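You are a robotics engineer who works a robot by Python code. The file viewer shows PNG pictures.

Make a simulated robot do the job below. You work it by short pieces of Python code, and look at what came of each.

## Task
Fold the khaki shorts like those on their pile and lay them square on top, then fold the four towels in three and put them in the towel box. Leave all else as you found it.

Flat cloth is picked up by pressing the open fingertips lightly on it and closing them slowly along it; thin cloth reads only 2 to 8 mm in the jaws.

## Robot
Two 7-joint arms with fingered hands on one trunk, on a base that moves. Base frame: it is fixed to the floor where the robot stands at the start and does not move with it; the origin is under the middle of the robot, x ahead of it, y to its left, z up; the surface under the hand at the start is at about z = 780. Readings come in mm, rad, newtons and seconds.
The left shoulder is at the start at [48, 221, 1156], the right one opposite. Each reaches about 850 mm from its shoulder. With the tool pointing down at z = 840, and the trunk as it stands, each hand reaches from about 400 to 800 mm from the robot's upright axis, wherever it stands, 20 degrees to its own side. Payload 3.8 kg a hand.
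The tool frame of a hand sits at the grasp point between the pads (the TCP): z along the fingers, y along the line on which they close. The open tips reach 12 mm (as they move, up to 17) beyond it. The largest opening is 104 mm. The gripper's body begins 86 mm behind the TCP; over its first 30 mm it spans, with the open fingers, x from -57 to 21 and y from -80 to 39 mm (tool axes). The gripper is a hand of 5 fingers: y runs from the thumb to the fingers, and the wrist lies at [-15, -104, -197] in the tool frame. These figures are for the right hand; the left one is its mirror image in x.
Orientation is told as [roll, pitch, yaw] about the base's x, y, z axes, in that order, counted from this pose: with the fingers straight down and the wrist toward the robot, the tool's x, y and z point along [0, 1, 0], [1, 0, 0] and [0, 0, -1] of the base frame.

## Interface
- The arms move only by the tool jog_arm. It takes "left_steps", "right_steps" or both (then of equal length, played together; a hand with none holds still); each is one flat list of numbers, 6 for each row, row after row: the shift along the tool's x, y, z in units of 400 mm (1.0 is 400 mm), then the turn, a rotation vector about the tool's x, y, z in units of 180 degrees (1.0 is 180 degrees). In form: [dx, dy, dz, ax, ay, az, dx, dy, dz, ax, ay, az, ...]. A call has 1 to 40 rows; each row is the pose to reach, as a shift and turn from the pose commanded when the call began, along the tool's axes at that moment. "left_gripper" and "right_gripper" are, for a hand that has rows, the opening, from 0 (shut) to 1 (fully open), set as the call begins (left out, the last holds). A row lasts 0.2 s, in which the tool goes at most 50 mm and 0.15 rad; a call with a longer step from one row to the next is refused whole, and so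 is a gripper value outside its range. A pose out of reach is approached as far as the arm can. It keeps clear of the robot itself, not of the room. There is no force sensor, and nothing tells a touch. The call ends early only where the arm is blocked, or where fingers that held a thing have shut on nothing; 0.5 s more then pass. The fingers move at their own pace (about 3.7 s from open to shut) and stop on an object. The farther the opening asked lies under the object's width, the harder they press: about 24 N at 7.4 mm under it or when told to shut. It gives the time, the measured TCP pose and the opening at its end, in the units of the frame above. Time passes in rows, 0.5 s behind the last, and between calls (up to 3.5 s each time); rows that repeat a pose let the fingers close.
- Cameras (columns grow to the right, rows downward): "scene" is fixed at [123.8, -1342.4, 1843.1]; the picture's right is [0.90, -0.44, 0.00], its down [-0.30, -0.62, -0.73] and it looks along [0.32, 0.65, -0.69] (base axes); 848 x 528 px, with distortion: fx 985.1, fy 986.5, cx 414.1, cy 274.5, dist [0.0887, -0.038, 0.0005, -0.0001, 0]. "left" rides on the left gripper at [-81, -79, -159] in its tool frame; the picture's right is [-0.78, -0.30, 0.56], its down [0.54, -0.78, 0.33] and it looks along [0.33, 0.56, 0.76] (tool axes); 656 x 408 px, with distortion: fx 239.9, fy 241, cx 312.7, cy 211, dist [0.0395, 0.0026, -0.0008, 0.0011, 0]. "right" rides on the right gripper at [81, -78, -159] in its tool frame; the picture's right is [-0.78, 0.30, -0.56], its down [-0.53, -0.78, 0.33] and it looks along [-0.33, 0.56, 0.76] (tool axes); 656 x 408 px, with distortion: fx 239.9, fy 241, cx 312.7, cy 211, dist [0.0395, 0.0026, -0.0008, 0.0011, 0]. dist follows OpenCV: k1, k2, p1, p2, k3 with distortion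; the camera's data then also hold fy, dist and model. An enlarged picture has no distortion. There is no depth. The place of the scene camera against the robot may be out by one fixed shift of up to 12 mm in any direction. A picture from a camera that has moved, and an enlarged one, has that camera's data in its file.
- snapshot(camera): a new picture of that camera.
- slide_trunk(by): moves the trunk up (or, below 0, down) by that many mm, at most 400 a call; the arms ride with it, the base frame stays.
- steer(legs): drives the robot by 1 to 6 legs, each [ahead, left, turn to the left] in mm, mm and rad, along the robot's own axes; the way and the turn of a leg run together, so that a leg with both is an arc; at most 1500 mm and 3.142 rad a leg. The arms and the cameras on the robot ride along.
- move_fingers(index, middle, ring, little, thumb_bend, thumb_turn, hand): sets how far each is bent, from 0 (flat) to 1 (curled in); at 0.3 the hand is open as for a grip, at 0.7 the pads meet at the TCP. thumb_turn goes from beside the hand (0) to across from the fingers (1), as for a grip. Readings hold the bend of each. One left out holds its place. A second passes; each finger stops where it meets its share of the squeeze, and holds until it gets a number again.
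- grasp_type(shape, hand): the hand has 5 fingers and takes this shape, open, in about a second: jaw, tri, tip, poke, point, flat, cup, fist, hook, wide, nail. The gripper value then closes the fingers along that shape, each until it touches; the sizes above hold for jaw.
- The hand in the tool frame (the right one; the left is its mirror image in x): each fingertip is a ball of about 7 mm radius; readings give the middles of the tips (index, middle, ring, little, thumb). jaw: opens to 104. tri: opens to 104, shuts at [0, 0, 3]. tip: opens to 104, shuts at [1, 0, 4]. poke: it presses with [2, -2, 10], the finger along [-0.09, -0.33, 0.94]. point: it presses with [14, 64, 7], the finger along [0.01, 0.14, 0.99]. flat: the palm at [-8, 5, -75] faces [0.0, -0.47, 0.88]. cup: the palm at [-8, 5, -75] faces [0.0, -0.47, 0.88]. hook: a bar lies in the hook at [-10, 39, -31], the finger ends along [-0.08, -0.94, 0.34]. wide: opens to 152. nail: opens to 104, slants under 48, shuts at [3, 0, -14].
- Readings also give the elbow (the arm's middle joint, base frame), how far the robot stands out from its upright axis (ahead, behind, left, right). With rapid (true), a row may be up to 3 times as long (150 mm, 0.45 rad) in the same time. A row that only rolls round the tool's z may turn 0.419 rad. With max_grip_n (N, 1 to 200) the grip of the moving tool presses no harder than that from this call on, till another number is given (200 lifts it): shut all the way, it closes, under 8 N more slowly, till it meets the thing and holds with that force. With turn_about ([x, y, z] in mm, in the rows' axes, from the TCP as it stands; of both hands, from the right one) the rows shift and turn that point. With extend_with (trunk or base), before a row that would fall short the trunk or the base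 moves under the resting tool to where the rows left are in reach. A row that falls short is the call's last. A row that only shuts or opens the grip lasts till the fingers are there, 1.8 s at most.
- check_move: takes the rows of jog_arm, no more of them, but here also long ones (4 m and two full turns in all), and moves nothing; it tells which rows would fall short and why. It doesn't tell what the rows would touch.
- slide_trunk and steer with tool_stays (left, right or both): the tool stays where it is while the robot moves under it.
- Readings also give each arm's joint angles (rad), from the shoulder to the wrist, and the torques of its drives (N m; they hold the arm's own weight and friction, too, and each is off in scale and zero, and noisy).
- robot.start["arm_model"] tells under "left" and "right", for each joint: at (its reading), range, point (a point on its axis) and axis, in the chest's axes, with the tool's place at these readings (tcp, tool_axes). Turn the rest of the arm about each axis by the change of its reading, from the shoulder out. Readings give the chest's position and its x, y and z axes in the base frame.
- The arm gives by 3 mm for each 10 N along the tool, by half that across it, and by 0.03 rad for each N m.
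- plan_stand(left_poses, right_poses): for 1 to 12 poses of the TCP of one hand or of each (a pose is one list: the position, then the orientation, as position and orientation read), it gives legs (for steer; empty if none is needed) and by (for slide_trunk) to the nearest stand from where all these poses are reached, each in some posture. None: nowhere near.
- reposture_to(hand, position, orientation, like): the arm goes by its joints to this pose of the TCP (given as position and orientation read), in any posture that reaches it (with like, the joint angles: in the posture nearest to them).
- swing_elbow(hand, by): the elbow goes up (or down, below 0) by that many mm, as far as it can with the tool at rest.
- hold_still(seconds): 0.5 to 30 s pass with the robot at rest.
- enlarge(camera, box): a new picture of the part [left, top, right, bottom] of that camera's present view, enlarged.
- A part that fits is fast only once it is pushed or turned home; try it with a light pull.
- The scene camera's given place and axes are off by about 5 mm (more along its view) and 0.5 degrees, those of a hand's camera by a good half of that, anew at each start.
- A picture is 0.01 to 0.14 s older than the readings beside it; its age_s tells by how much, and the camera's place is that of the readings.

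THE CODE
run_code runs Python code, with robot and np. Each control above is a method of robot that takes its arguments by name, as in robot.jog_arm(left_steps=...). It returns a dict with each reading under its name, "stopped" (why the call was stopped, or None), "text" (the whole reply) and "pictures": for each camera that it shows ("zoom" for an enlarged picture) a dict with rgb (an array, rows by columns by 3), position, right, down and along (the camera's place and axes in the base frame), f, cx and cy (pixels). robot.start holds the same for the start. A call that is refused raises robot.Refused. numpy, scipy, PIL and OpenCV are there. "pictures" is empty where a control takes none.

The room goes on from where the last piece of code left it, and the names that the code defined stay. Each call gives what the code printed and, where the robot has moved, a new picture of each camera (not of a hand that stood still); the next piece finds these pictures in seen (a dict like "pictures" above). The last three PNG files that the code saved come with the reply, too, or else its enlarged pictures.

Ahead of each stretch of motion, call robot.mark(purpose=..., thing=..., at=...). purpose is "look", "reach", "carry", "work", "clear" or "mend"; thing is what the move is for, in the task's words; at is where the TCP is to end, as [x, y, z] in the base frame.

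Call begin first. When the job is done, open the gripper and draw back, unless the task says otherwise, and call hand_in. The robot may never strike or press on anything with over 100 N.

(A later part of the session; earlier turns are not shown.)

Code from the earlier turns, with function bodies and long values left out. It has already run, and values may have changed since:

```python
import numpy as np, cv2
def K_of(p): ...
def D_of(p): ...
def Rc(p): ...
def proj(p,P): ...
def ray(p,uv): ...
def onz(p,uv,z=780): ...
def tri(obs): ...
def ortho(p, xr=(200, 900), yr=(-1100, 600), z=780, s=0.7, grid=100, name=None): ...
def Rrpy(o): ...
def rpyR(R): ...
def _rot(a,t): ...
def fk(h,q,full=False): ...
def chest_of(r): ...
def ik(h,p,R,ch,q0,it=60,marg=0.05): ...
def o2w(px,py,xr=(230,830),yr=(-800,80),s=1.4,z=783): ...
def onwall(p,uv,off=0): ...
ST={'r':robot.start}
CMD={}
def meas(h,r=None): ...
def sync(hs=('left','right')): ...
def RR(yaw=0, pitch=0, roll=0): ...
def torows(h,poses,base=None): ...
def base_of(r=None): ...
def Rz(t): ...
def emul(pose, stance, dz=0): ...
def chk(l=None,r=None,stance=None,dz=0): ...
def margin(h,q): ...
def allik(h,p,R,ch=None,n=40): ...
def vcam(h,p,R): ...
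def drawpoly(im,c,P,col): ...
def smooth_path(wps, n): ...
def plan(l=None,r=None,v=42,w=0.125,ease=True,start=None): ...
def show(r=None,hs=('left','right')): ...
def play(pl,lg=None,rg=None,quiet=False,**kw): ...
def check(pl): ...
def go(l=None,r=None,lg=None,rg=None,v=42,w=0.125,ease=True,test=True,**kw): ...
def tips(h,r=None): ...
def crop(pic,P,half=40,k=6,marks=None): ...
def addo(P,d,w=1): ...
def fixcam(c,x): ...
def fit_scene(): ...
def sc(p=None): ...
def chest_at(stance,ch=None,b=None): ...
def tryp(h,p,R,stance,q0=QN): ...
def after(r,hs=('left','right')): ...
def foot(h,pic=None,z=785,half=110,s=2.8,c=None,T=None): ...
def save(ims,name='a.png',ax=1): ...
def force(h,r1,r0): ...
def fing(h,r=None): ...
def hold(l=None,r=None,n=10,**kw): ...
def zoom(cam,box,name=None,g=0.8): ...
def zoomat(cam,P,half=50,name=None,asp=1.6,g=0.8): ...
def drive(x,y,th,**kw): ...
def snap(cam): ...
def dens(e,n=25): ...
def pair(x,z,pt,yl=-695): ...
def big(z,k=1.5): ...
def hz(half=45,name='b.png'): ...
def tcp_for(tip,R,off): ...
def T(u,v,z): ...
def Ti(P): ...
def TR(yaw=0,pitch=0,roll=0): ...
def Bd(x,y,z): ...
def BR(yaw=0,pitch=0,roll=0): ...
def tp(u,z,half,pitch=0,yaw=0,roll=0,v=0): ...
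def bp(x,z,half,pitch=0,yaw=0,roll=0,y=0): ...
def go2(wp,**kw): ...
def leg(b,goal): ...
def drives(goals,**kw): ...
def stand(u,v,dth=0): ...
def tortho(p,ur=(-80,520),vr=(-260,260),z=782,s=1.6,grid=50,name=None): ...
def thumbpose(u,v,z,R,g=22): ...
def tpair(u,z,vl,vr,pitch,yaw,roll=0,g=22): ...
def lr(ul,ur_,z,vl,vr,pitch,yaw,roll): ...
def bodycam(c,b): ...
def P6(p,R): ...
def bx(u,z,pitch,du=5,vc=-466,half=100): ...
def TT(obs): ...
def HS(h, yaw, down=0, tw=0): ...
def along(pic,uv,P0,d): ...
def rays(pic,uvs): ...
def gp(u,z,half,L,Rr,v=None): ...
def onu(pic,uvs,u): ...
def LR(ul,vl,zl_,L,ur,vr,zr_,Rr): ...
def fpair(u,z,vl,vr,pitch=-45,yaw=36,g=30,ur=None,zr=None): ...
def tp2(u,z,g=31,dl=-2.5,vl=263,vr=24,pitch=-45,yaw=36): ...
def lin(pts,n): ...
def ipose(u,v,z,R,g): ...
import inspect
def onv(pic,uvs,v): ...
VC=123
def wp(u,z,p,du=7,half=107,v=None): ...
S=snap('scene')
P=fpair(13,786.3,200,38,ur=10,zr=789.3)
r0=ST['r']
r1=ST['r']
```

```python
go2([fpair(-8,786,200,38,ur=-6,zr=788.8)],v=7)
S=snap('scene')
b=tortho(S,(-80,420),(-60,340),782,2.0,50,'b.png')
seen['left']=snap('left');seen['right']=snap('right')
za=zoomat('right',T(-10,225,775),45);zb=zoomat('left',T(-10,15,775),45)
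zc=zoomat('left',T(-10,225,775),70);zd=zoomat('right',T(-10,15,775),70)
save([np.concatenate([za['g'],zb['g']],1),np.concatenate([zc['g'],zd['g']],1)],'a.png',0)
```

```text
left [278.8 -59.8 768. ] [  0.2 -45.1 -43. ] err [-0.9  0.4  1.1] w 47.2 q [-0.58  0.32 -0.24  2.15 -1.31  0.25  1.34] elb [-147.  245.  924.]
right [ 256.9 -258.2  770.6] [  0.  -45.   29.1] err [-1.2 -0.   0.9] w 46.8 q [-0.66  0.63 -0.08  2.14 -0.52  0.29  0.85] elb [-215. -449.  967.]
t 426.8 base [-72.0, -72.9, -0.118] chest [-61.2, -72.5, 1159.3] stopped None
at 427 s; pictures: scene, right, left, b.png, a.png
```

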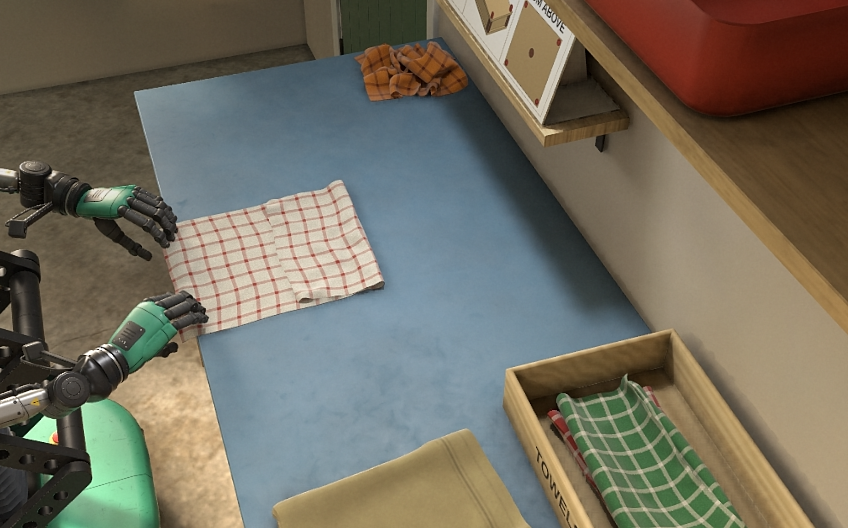

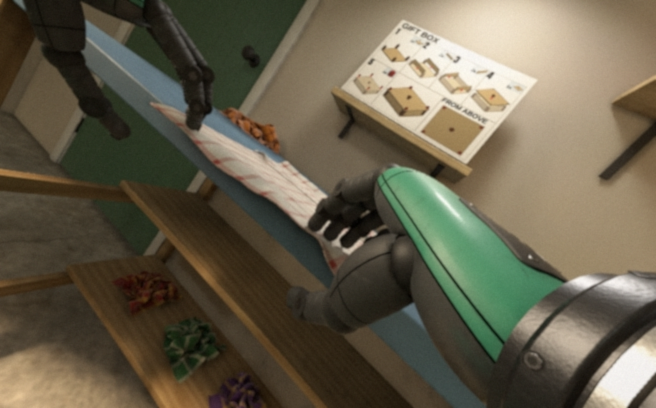

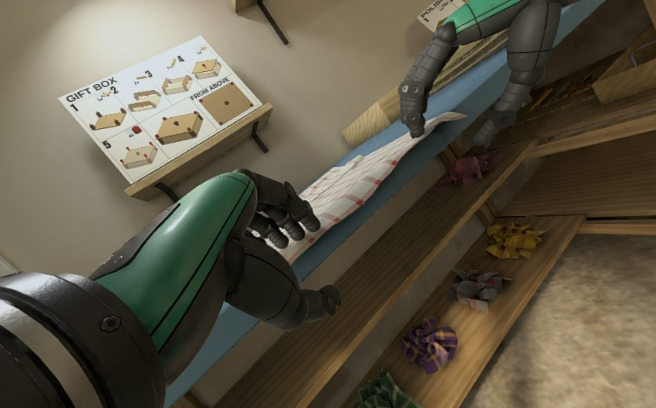

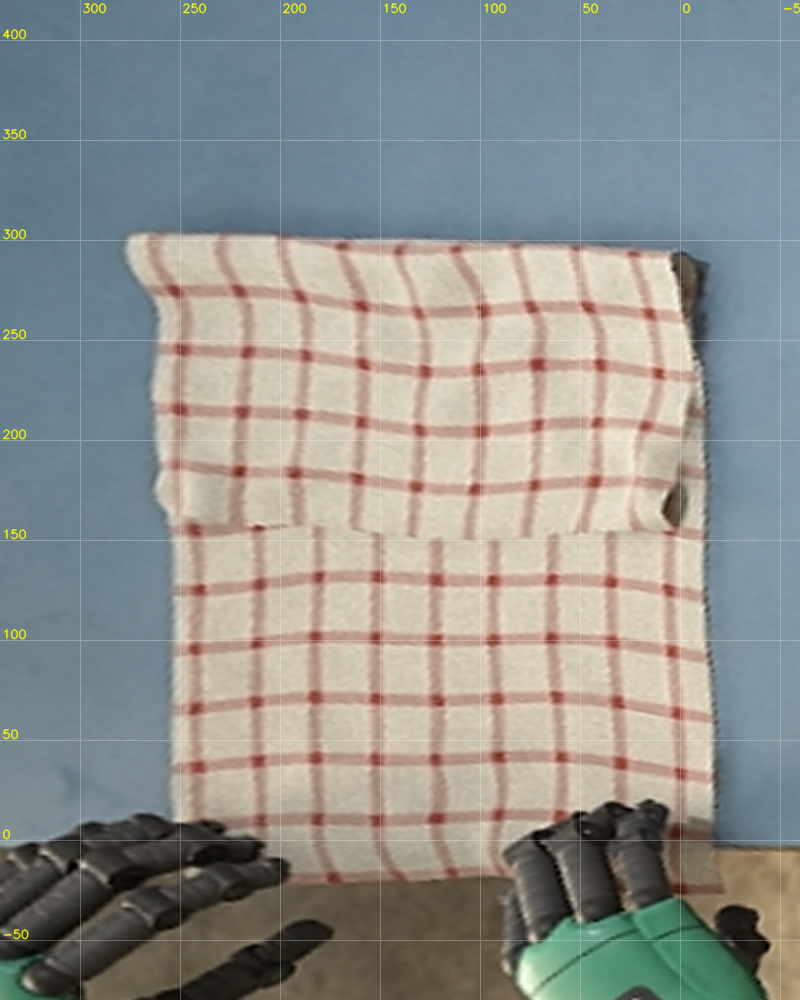

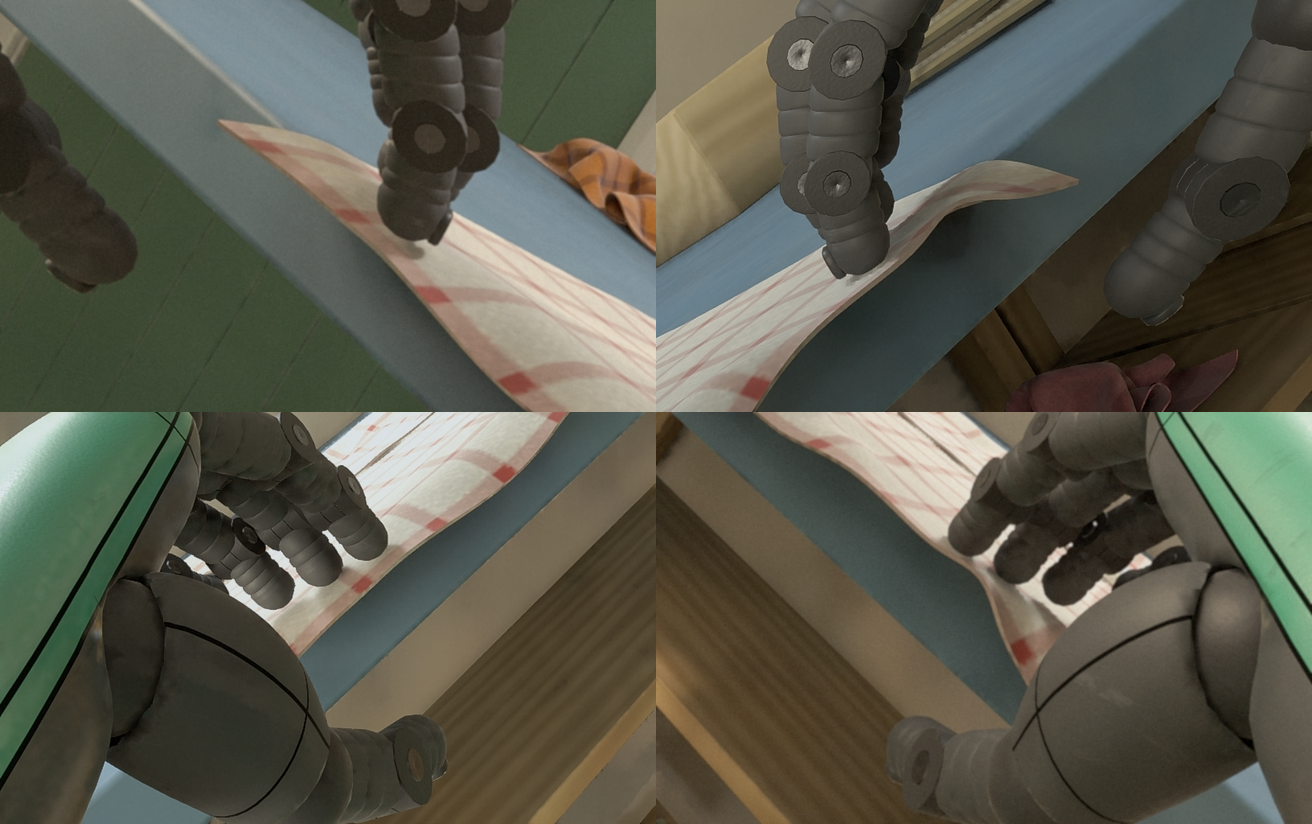

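```python
robot.mark(purpose='reach',thing='white towel',at=T(-4,120,798).tolist())
vl_,vr_=232,6
path=[(-38,752),(-30,751),(-20,750.5),(-13,751),(-13,757),(-15,762),(-18,768),(-20,774)]
go2([tp2(u,z,vl=vl_,vr=vr_) for u,z in path],v=8)
seen['left']=snap('left');seen['right']=snap('right')
def four(vl,vr,u=-10,z=780):
    seen['left']=snap('left');seen['right']=snap('right')
    za=zoomat('right',T(u,vl,z),45);zb=zoomat('left',T(u,vr,z),45)
    zc=zoomat('left',T(u,vl,z),70);zd=zoomat('right',T(u,vr,z),70)
    save([np.concatenate([za['g'],zb['g']],1),np.concatenate([zc['g'],zd['g']],1)],'a.png',0)
    return za,zb,zc,zd
_=four(225,15)
```

```text
left [298.  -60.1 796.2] [  0.2 -45.1 -42.9] err [-1.1  0.6  0.7] w 46.8 q [-0.41  0.66 -0.43  2.22 -1.37 -0.06  1.65] elb [-76. 322. 936.]
right [ 274.6 -262.   798.3] [  0.1 -44.9  29.1] err [-0.5  0.   0.3] w 46.0 q [-0.63  0.72 -0.06  2.21 -0.48  0.2   0.91] elb [-200. -472.  975.]
t 429.3 base [-72.0, -72.9, -0.118] chest [-60.9, -72.4, 1159.3] stopped None
at 429 s; pictures: scene, right, left, a.png
```

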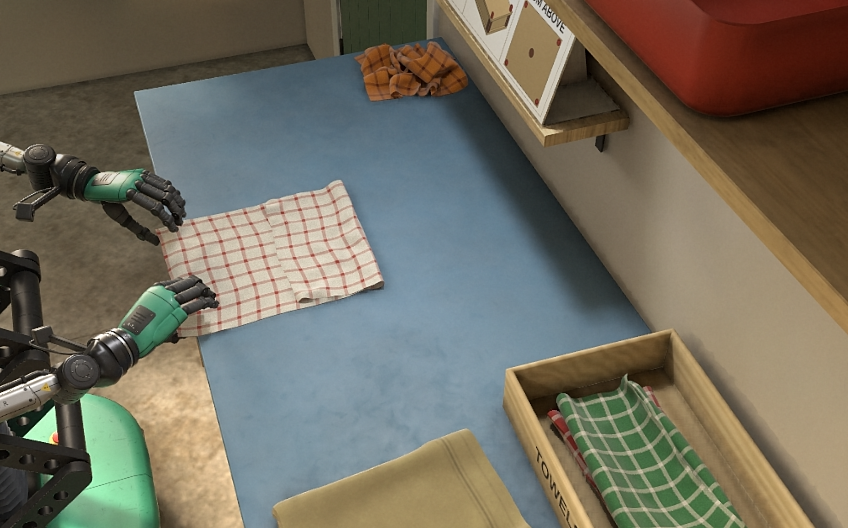

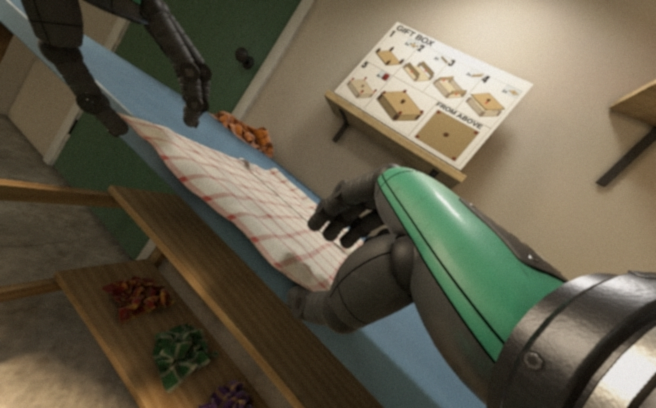

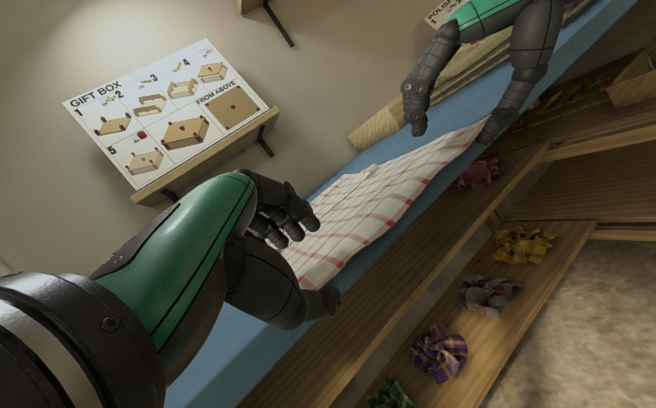

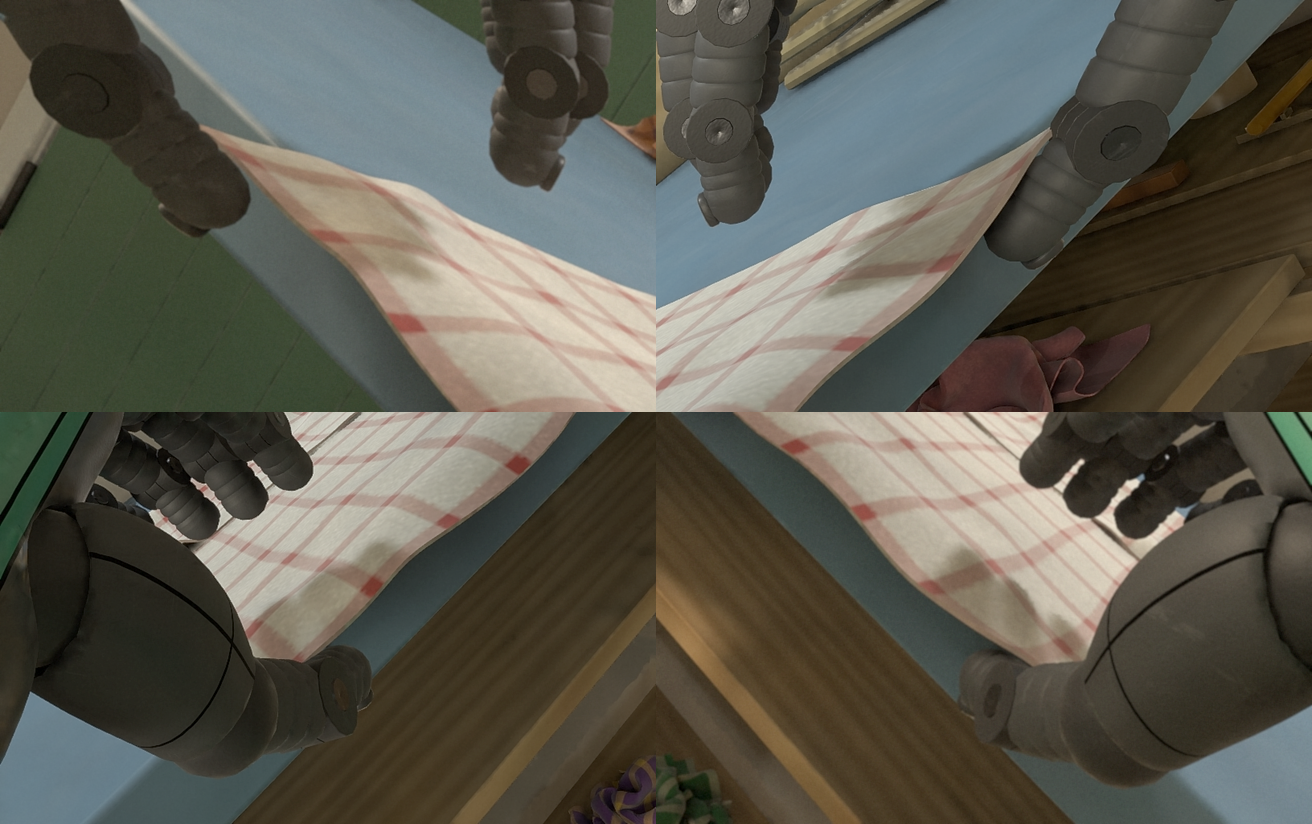

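```python
za,zb,zc,zd=_
print('L v211',TT([(za,(335,238)),(zc,(372,174))]))
print('L v181',TT([(za,(406,322)),(zc,(450,109))]))
print('R v31',TT([(zb,(945-656,263)),(zd,(930-656,589-412))]))
print('R v61',TT([(zb,(850-656,343)),(zd,(864-656,513-412))]))
print('L v241',onv(za,[(243,157),(240,163)],241).round(1),'corner',onv(za,[(203,127)],253).round(1))
print('R v1',onv(zb,[(1022-656,165)],1).round(1),'corner',onv(zb,[(1050-656,130)],-14).round(1))
print('thumbs',onv(za,[(214,198)],231).round(1),onv(zb,[(1022-656,232)],6).round(1))
for h in ('left','right'): print(h,np.round(Ti(tips(h))[[0,4]],1))
```

```text
L v211 ([-14.2, 211.2, 780.1], [0.8, 0.8])
L v181 ([-14.3, 182.2, 777.9], [0.9, 0.9])
R v31 ([-8.2, 32.4, 776.4], [1.5, 1.5])
R v61 ([-4.8, 63.0, 777.1], [1.3, 1.3])
L v241 [[-18.6 241.  779.7]
 [-18.5 241.  778.2]] corner [[-20.7 253.  779.2]]
R v1 [[-10.2   1.  782.8]] corner [[ -8.9 -14.  783.7]]
thumbs [[-26. 231. 772.]] [[ -6.1   6.  769.5]]
left [[ 11.  201.5 814.5]
 [-21.  233.3 771.9]]
right [[ 11.3  36.1 816.9]
 [-20.9   6.5 774.8]]
at 429 s; pictures: none, as the robot has not moved
```

```python
import cv2
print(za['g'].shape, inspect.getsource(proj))
ims=[]
for z in (za,zb,zc,zd):
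    im=z['g'].copy()
    for h in ('left','right'):
        for P in tips(h):
            q=proj(z,P)[0]
            if np.all(np.abs(q)<2000): cv2.circle(im,(int(q[0]),int(q[1])),4,(0,255,0),-1)
    for zz in (780,750):
        q=proj(z,np.array([T(-3,v,zz) for v in np.arange(-40,290,10)]))
        for x in q:
            if np.all(np.abs(x)<2000): cv2.circle(im,(int(x[0]),int(x[1])),2,(255,255,0),-1)
    ims.append(im)
save([np.concatenate(ims[:2],1),np.concatenate(ims[2:],1)],'a.png',0)
```

```text
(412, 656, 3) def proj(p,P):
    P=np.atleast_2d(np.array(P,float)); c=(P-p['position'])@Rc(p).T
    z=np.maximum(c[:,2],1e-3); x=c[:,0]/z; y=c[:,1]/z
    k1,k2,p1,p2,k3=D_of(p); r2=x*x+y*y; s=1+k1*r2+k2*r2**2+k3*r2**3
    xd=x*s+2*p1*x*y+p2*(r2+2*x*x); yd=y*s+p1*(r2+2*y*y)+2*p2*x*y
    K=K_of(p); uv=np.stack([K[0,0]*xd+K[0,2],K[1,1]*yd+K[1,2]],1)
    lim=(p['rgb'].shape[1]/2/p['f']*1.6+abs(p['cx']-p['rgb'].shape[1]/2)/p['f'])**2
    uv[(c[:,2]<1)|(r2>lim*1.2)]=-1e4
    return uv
at 429 s; pictures: a.png
```

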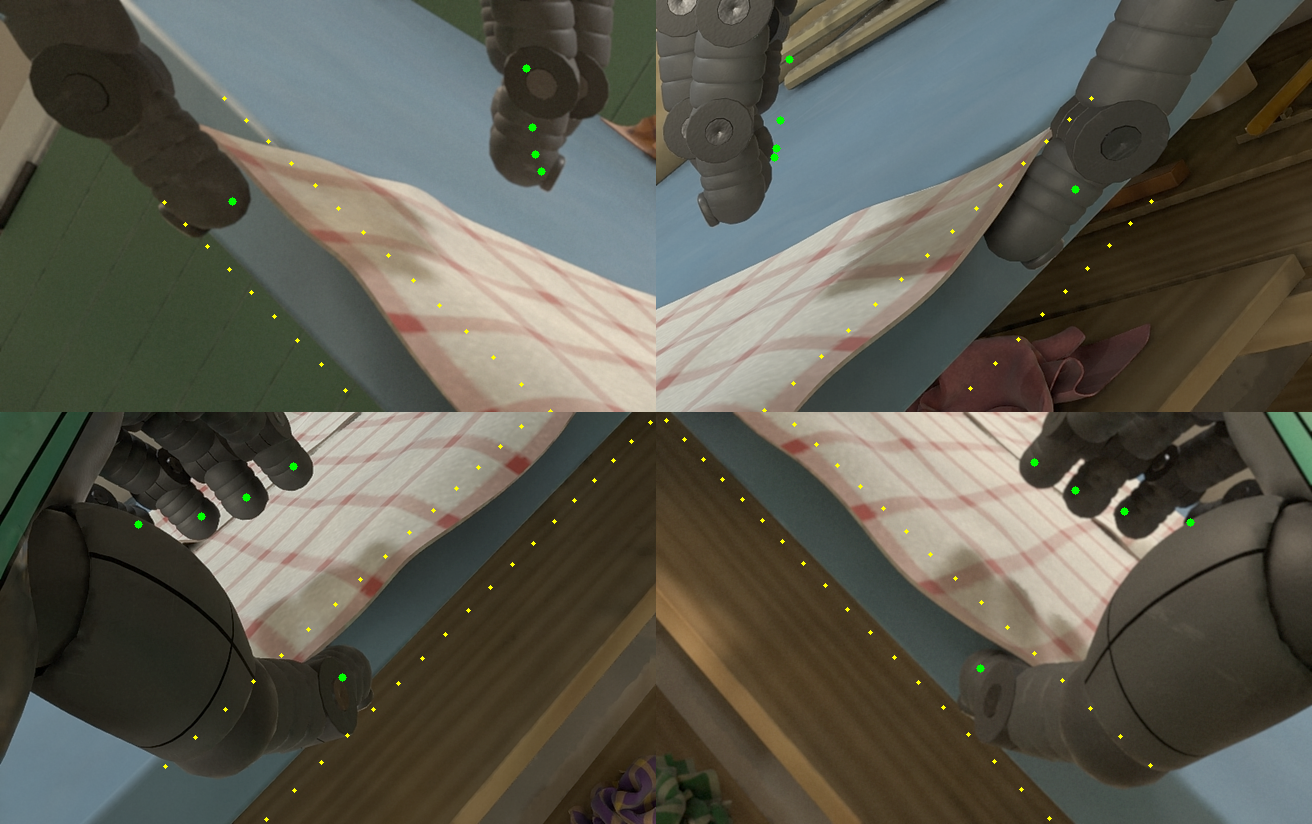

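```python
ims=[];zs=[]
for P in (T(-15,232,778),T(-15,6,778)):
    z=sc(zoomat('scene',P,44)); zs.append(z); im=z['g'].copy()
    for h in ('left','right'):
        for Q in tips(h):
            q=proj(z,Q)[0]
            if np.all(np.abs(q)<2000): cv2.circle(im,(int(q[0]),int(q[1])),3,(0,255,0),-1)
    q=proj(z,np.array([T(-3,v,780) for v in np.arange(-100,350,10)]))
    for x in q:
        if np.all(np.abs(x)<2000): cv2.circle(im,(int(x[0]),int(x[1])),2,(255,255,0),-1)
    ims.append(im)
save(ims,'a.png',0)
```

```text
at 429 s; pictures: a.png
```

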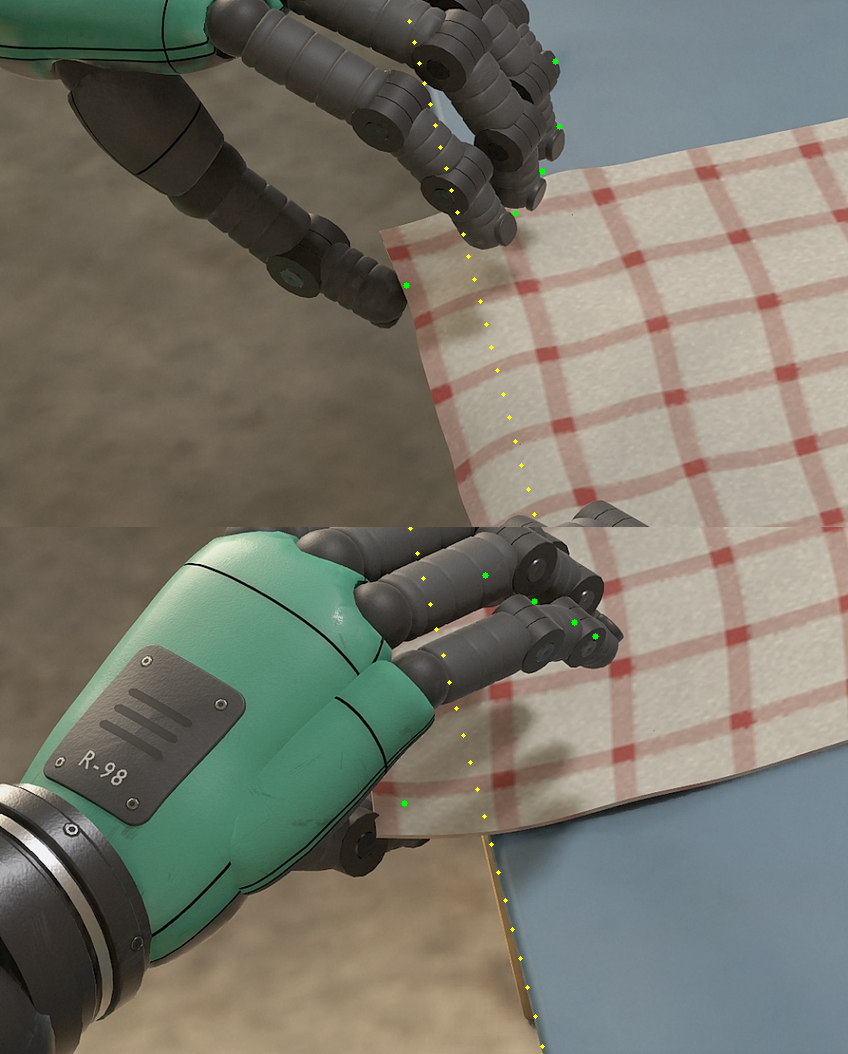

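```python
Rl=TR(-36,-45,0)
go(l=[thumbpose(u,233,z,Rl,31) for u,z in [(-17,764),(-8,762),(-9,769),(-11,774)]],v=7)
z=sc(zoomat('scene',T(-15,232,778),44))
seen['right']=snap('right');seen['left']=snap('left')
za=zoomat('right',T(-10,225,780),45);zc=zoomat('left',T(-10,225,780),70)
save([z['g'],np.concatenate([za['g'],zc['g']],1)],'a.png',0)
```

```text
left [306.8 -60.3 798.3] [  0.2 -45.1 -43. ] err [-1.4  0.5  0.3] w 46.8 q [-0.35  0.72 -0.47  2.21 -1.29 -0.11  1.61] elb [-57. 332. 938.]
t 430.9 base [-72.0, -72.9, -0.118] chest [-60.9, -72.7, 1158.0] stopped None
at 431 s; pictures: scene, left, a.png
```

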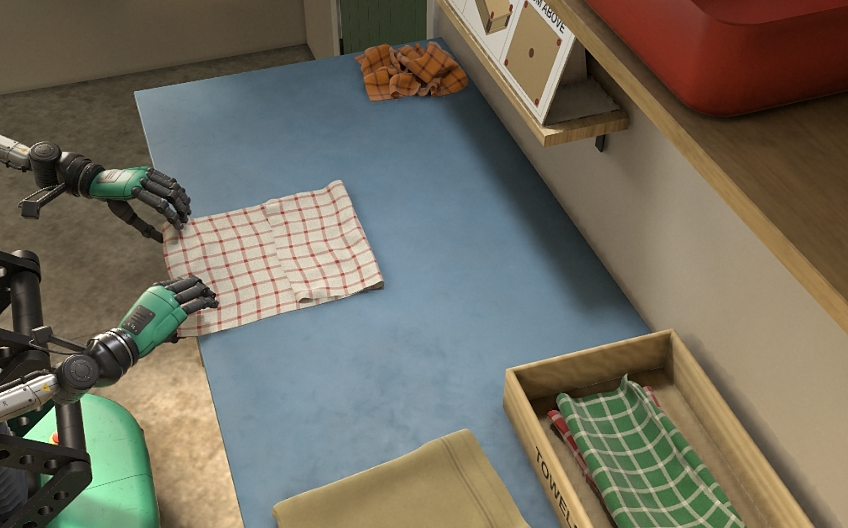

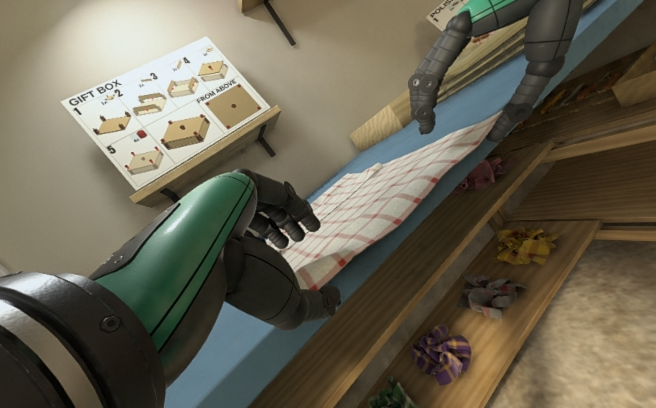

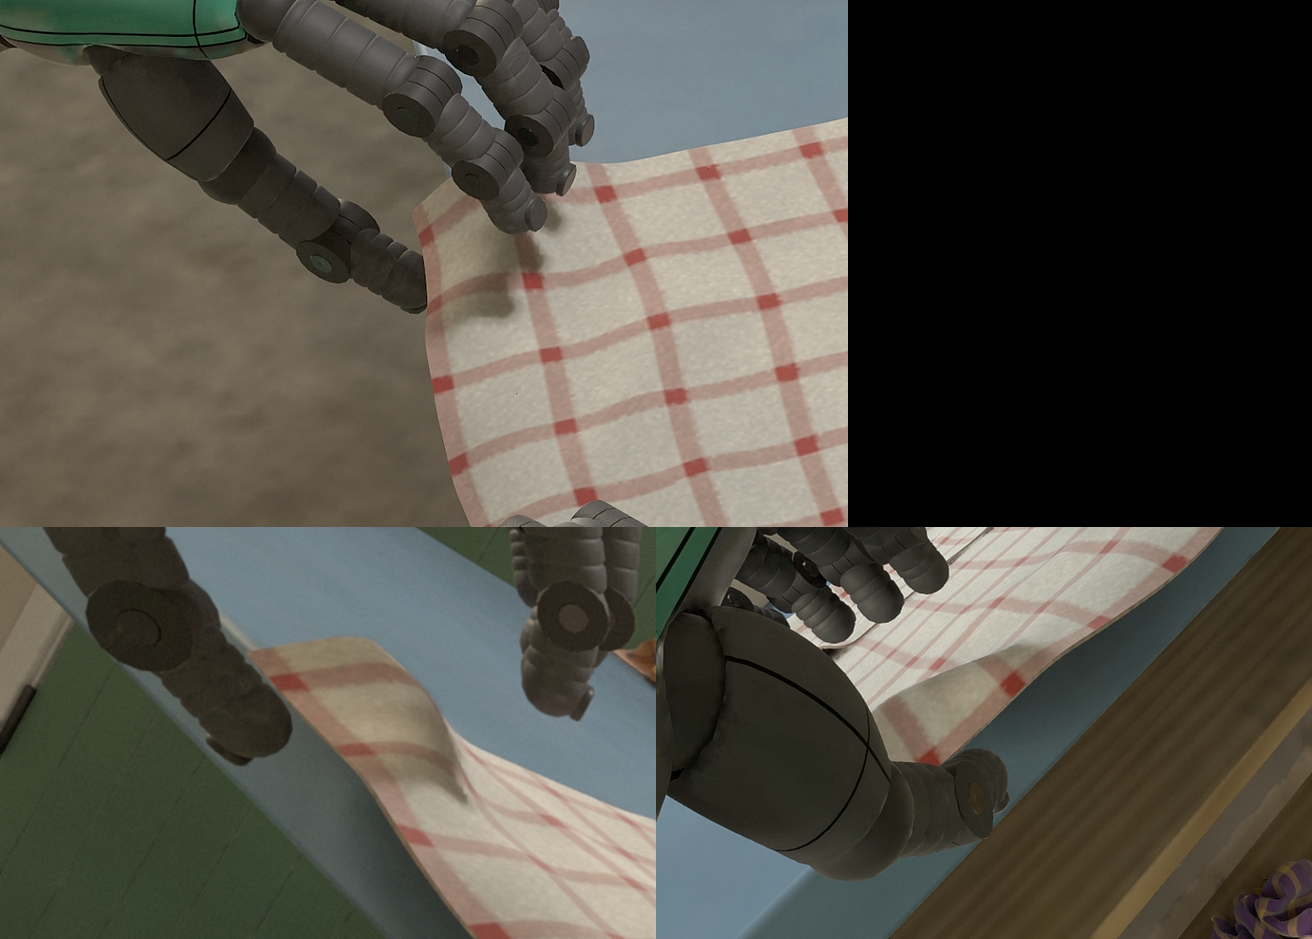

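```python
robot.mark(purpose='mend',thing='white towel',at=T(-19,220,767).tolist())
fl=lambda u,z,v=202:fpair(u,z,v,38)[0]
go(l=[fl(6,814),fl(6,800),fl(6,786.3)],v=9)
go(l=[fl(-4,786)],v=5)
z=sc(zoomat('scene',T(-15,232,778),44))
seen['right']=snap('right');seen['left']=snap('left')
za=zoomat('right',T(-10,225,780),45);zc=zoomat('left',T(-10,225,780),70)
save([z['g'],np.concatenate([za['g'],zc['g']],1)],'a.png',0)
```

```text
left [292.3 -60.  768.5] [  0.1 -45.1 -42.9] err [-1.5 -0.1  1.3] w 47.2 q [-0.53  0.35 -0.26  2.13 -1.35  0.23  1.42] elb [-132.  251.  918.]
t 432.6 base [-72.0, -72.9, -0.118] chest [-61.3, -72.7, 1159.0] stopped None
left [282.6 -58.6 767.7] [  0.1 -45.  -42.8] err [-1.3  0.1  0.8] w 47.2 q [-0.57  0.32 -0.24  2.15 -1.33  0.25  1.37] elb [-144.  247.  923.]
t 433.7 base [-72.0, -72.9, -0.118] chest [-61.0, -72.7, 1158.9] stopped None
at 434 s; pictures: scene, left, a.png
```

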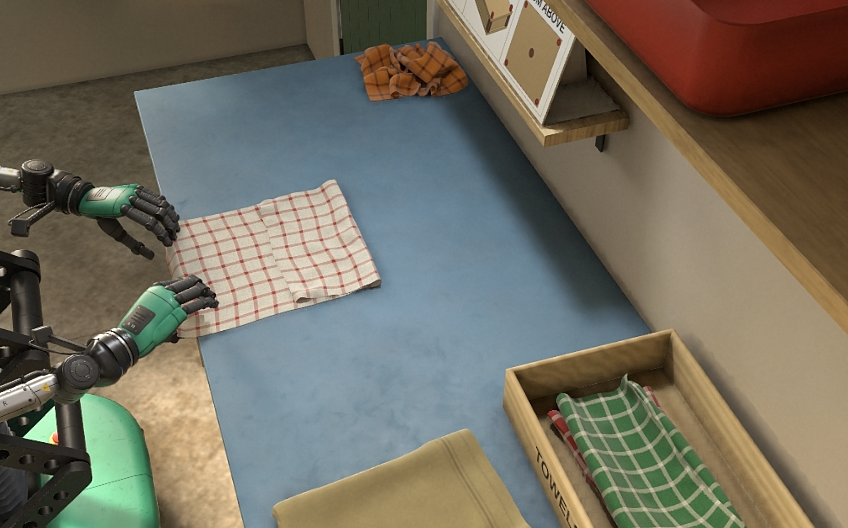

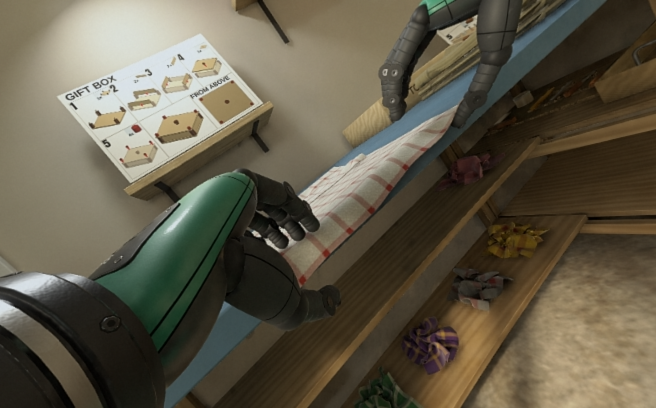

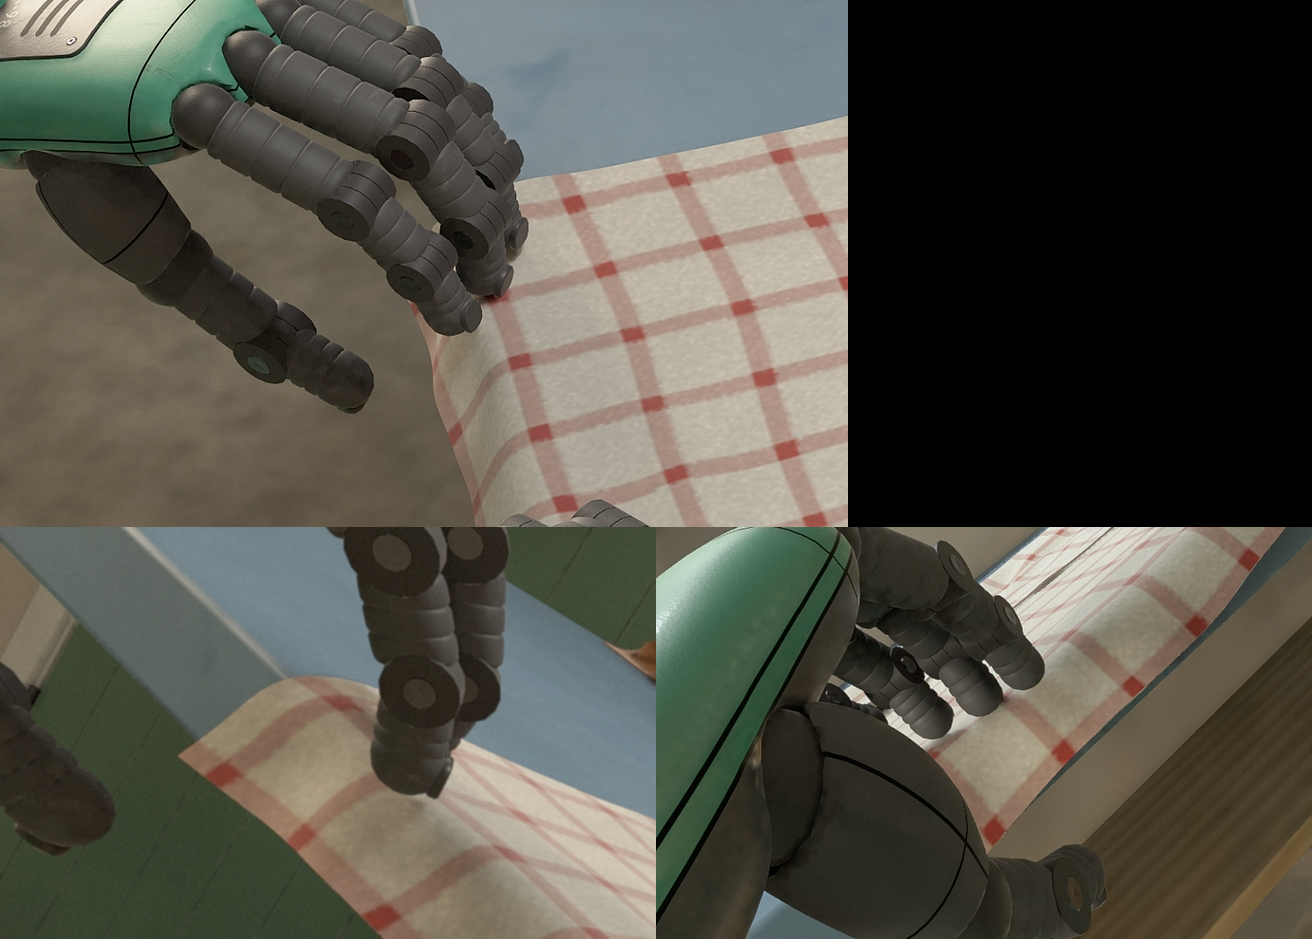

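```python
print('corner',onv(za,[(179,229)],253).round(1),'v241',onv(za,[(224,247)],241).round(1),'v211',onv(za,[(302,308)],211).round(1))
print('thumb',onv(za,[(78,288)],232).round(1),np.round(Ti(tips('left'))[[0,4]],1))
print('edge',onv(za,[(287,150)],253).round(1), 'bottom',onv(za,[(195,215)],253).round(1))
print(TT([(za,(302,308)),(zc,(1062-656,751-527))]),TT([(za,(224,247)),(zc,(992-656,830-527))]))
```

```text
corner [[-15.1 253.  754. ]] v241 [[-13.  241.  757.7]] v211 [[-13.2 211.  761.1]]
thumb [[-39.1 232.  743.2]] [[ -4.4 201.2 785.9]
 [-36.5 233.  743.4]]
edge [[ -3.7 253.  781. ]] bottom [[-13.6 253.  758.5]]
([-13.1, 211.0, 761.7], [0.6, 0.6]) ([-13.3, 240.2, 758.7], [0.7, 0.7])
at 434 s; pictures: none, as the robot has not moved
```

```python
robot.mark(purpose='reach',thing='white towel',at=T(1,218,802).tolist())
tl=lambda u,z,g=39:thumbpose(u,233,z,Rl,g)
go(l=[tl(-40,741),tl(-34,739),tl(-20,738),tl(-8,738),tl(-3,739)],lg=0.6,v=7)
print(np.round(Ti(tips('left'))[[0,4]],1))
seen['right']=snap('right');za0=zoomat('right',T(-10,225,765),45)
go(l=[tl(-5,743),tl(-8,748),tl(-11,754),tl(-14,760),tl(-17,766),tl(-18,772)],v=6)
print(np.round(Ti(tips('left'))[[0,4]],1))
_=four(225,15)
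save([np.concatenate([za0['g'],_[0]['g']],1),np.concatenate([_[2]['g'],_[3]['g']],1)],'a.png',0)
```

```text
left [319.5 -65.8 769.1] [  0.1 -45.1 -42.9] err [-0.8 -0.2  0.4] w 62.0 q [-0.39  0.44 -0.34  2.09 -1.4   0.13  1.56] elb [-93. 270. 908.]
t 436.1 base [-72.0, -72.9, -0.118] chest [-60.9, -72.6, 1158.9] stopped None
[[ 37.  195.8 792.9]
 [ -3.1 232.4 739.4]]
left [304.3 -63.6 802.2] [  0.2 -45.2 -43. ] err [-1.1  0.2  0.5] w 62.0 q [-0.28  0.81 -0.57  2.22 -1.33 -0.21  1.71] elb [-34. 348. 948.]
t 438.1 base [-72.0, -72.9, -0.118] chest [-60.9, -72.7, 1159.0] stopped None
[[ 21.6 196.2 826. ]
 [-18.4 232.8 772.5]]
at 438 s; pictures: scene, left, a.png
```

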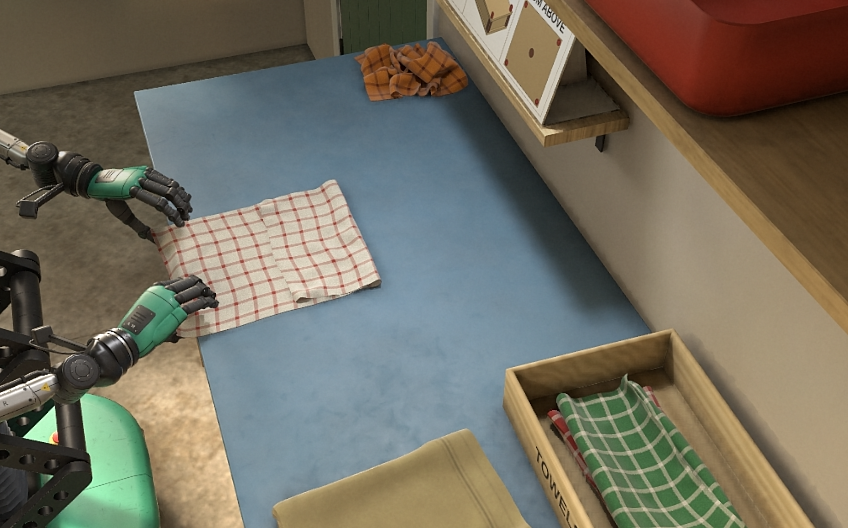

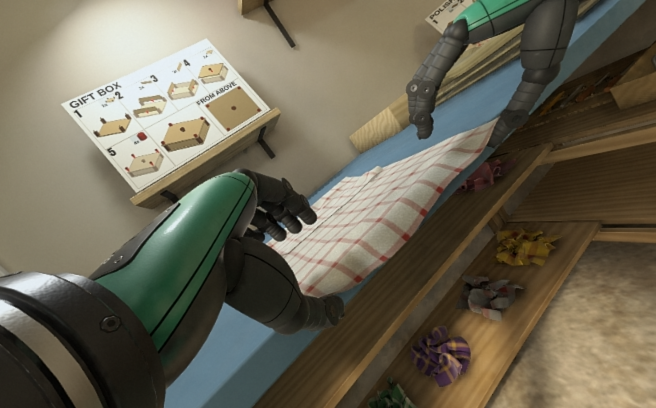

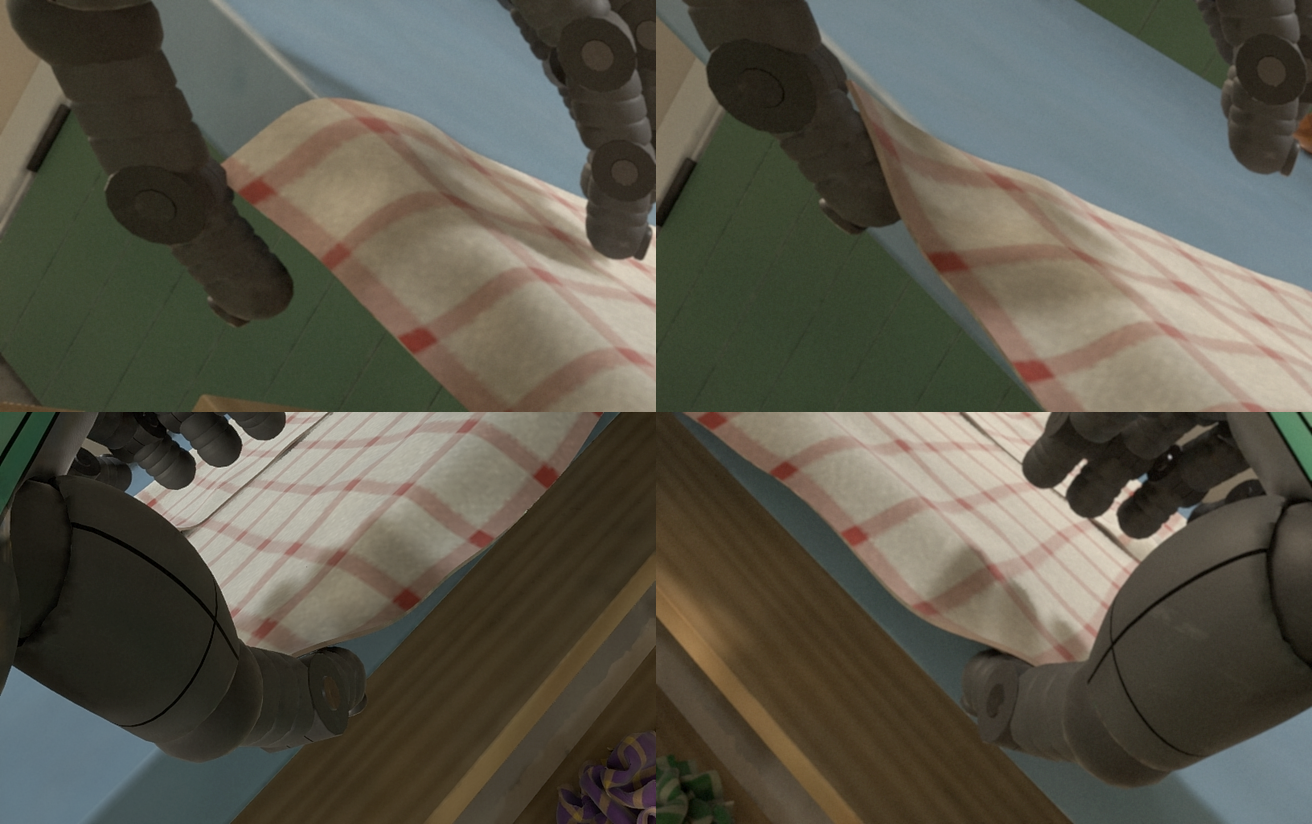

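```python
pl_=Ti(CMD['left'][0])[0];pr_=Ti(CMD['right'][0])[0];print(pl_,pr_)
robot.mark(purpose='work',thing='white towel',at=T(-3,120,802).tolist())
n=11
L0,R0=CMD['left'],CMD['right']
Lt=T(-2,231,801);Rt=T(-5,8,801)
pl={'left':[(L0[0]+(Lt-L0[0])*min(1,(i+1)/9),L0[1]) for i in range(n)],'right':[(R0[0]+(Rt-R0[0])*min(1,(i+1)/7),R0[1]) for i in range(n)]}
play(pl,lg=0,rg=0)
_=four(225,15,-3,795)
```

```text
[  2.5942105  218.03743024 801.69848481] [ -3.98228072  17.63755426 798.04163056]
Traceback (most recent call last):
  File "code11", line 48, in play
    if not quiet: show(r,list(pl))
                  ~~~~^^^^^^^^^^^^
  File "code11", line 32, in show
    p,R=meas(h,r); print(h,p.round(1),np.degrees(rpyR(R)).round(1),'err',(p-CMD[h][0]).round(1),'w',r[h+'_grip_width'],'q',np.round(r[h+'_joint angles'],2),'elb',np.round(r[h+'_elbow']))
        ~~~~^^^^^
  File "code7", line 8, in meas
    r=r or ST['r']; return np.array(r[h+'_position'],float),Rrpy(r[h+'_orientation'])
                                                            ~~~~^^^^^^^^^^^^^^^^^^^^^
  File "code4", line 7, in Rrpy
    def Rrpy(o): return Rot.from_euler('xyz',o).as_matrix()@R0
                        ~~~~~~~~~~~~~~~~~~~~~~~~~~~~~~~~~~~^~~
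ValueError: setting an array element with a sequence. The requested array has an inhomogeneous shape after 2 dimensions. The detected shape was (2, 3) + inhomogeneous part.
at 441 s; pictures: scene, right, left
```

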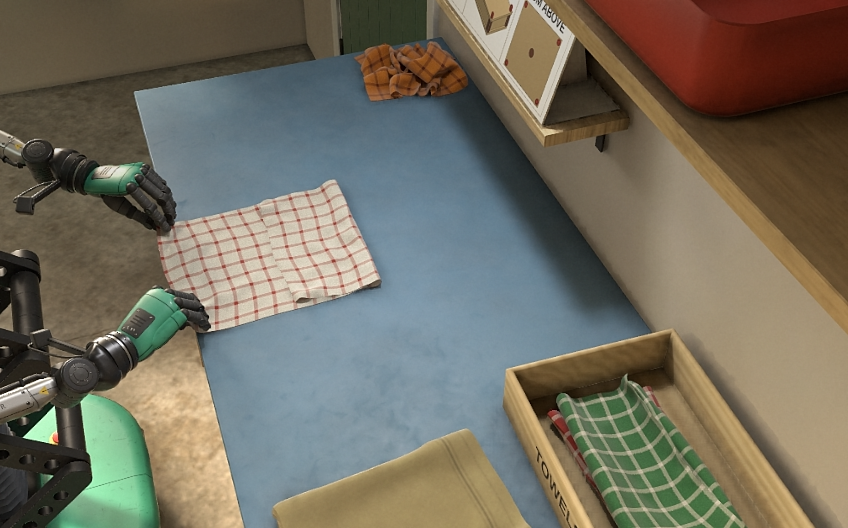

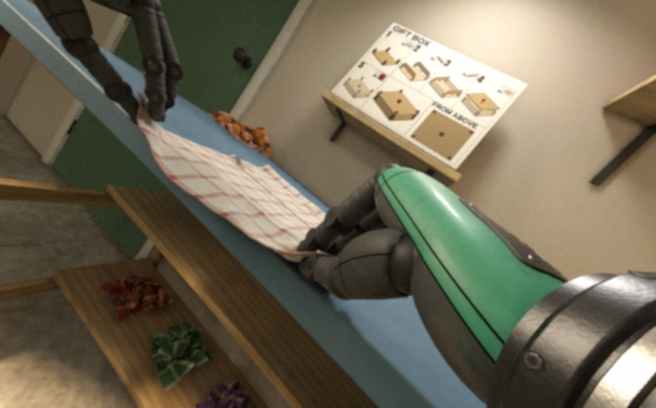

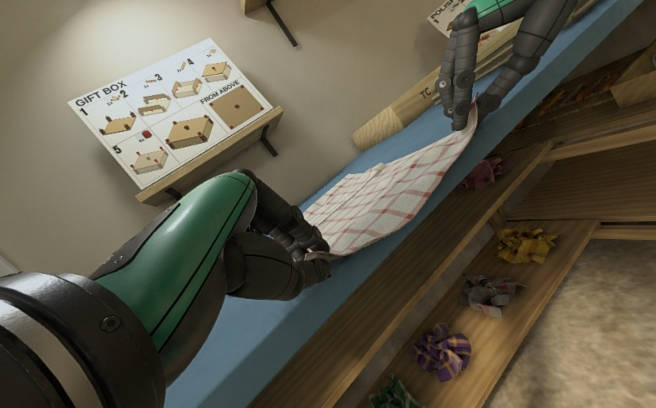

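```python
R0=np.array([[0,1,0],[1,0,0],[0,0,-1]],float).T
import types,dis
G=globals();used={}
def names(c):
    s={i.argval for i in dis.get_instructions(c) if i.opname=='LOAD_GLOBAL'}
    for k in c.co_consts:
        if isinstance(k,types.CodeType): s|=names(k)
    return s
for k,fn in list(G.items()):
    if isinstance(fn,types.FunctionType) and fn.__globals__ is G:
        for nme in names(fn.__code__):
            if nme in G and not callable(G[nme]) and not isinstance(G[nme],types.ModuleType): used.setdefault(nme,[]).append(k)
print({k:v[:4] for k,v in used.items()})
show(); print(Ti(CMD['left'][0]),Ti(CMD['right'][0]))
_=four(225,15,-3,795)
S=snap('scene');b=tortho(S,(-80,420),(-60,340),782,2.0,50,'b.png')
```

```text
{'R0': ['Rrpy', 'rpyR', 'RR'], '_A': ['fk', 'ik', 'margin', 'allik'], 'a': ['onwall'], 'n': ['onwall'], 'ST': ['meas', 'base_of', 'allik', 'show'], 'CMD': ['sync', 'torows', 'plan', 'show'], 'robot': ['chk', 'play', 'check', 'go'], 'rng': ['allik'], 'P0': ['vcam'], 'CAMT': ['vcam'], 'S': ['addo', 'fit_scene'], 'OBS': ['addo', 'fit_scene'], 'seen': ['sc', 'foot', 'zoomat', 'hz'], 'XS': ['sc'], 'VC': ['wp', 'gp'], 'TQ': ['T', 'Ti', 'tortho', 'along'], 'TO': ['T', 'Ti'], 'TH': ['stand'], 'Rl': ['tl']}
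left [301.4 -50.7 801.8] [  0.2 -45.2 -43. ] err [-1.  -0.3  0.8] w 0.0 q [-0.36  0.79 -0.48  2.24 -1.48 -0.16  1.85] elb [-51. 348. 952.]
right [ 272.  -270.9  801.7] [  0.1 -44.9  29.1] err [-1.   0.6  0.7] w 0.0 q [-0.66  0.74 -0.02  2.22 -0.47  0.22  0.92] elb [-204. -475.  981.]
t 440.8 base [-72.0, -72.9, -0.118] chest [-60.9, -72.6, 1158.8] stopped None
[[ -2. 231. 801.]] [[ -5.   8. 801.]]
at 442 s; pictures: a.png, b.png
```

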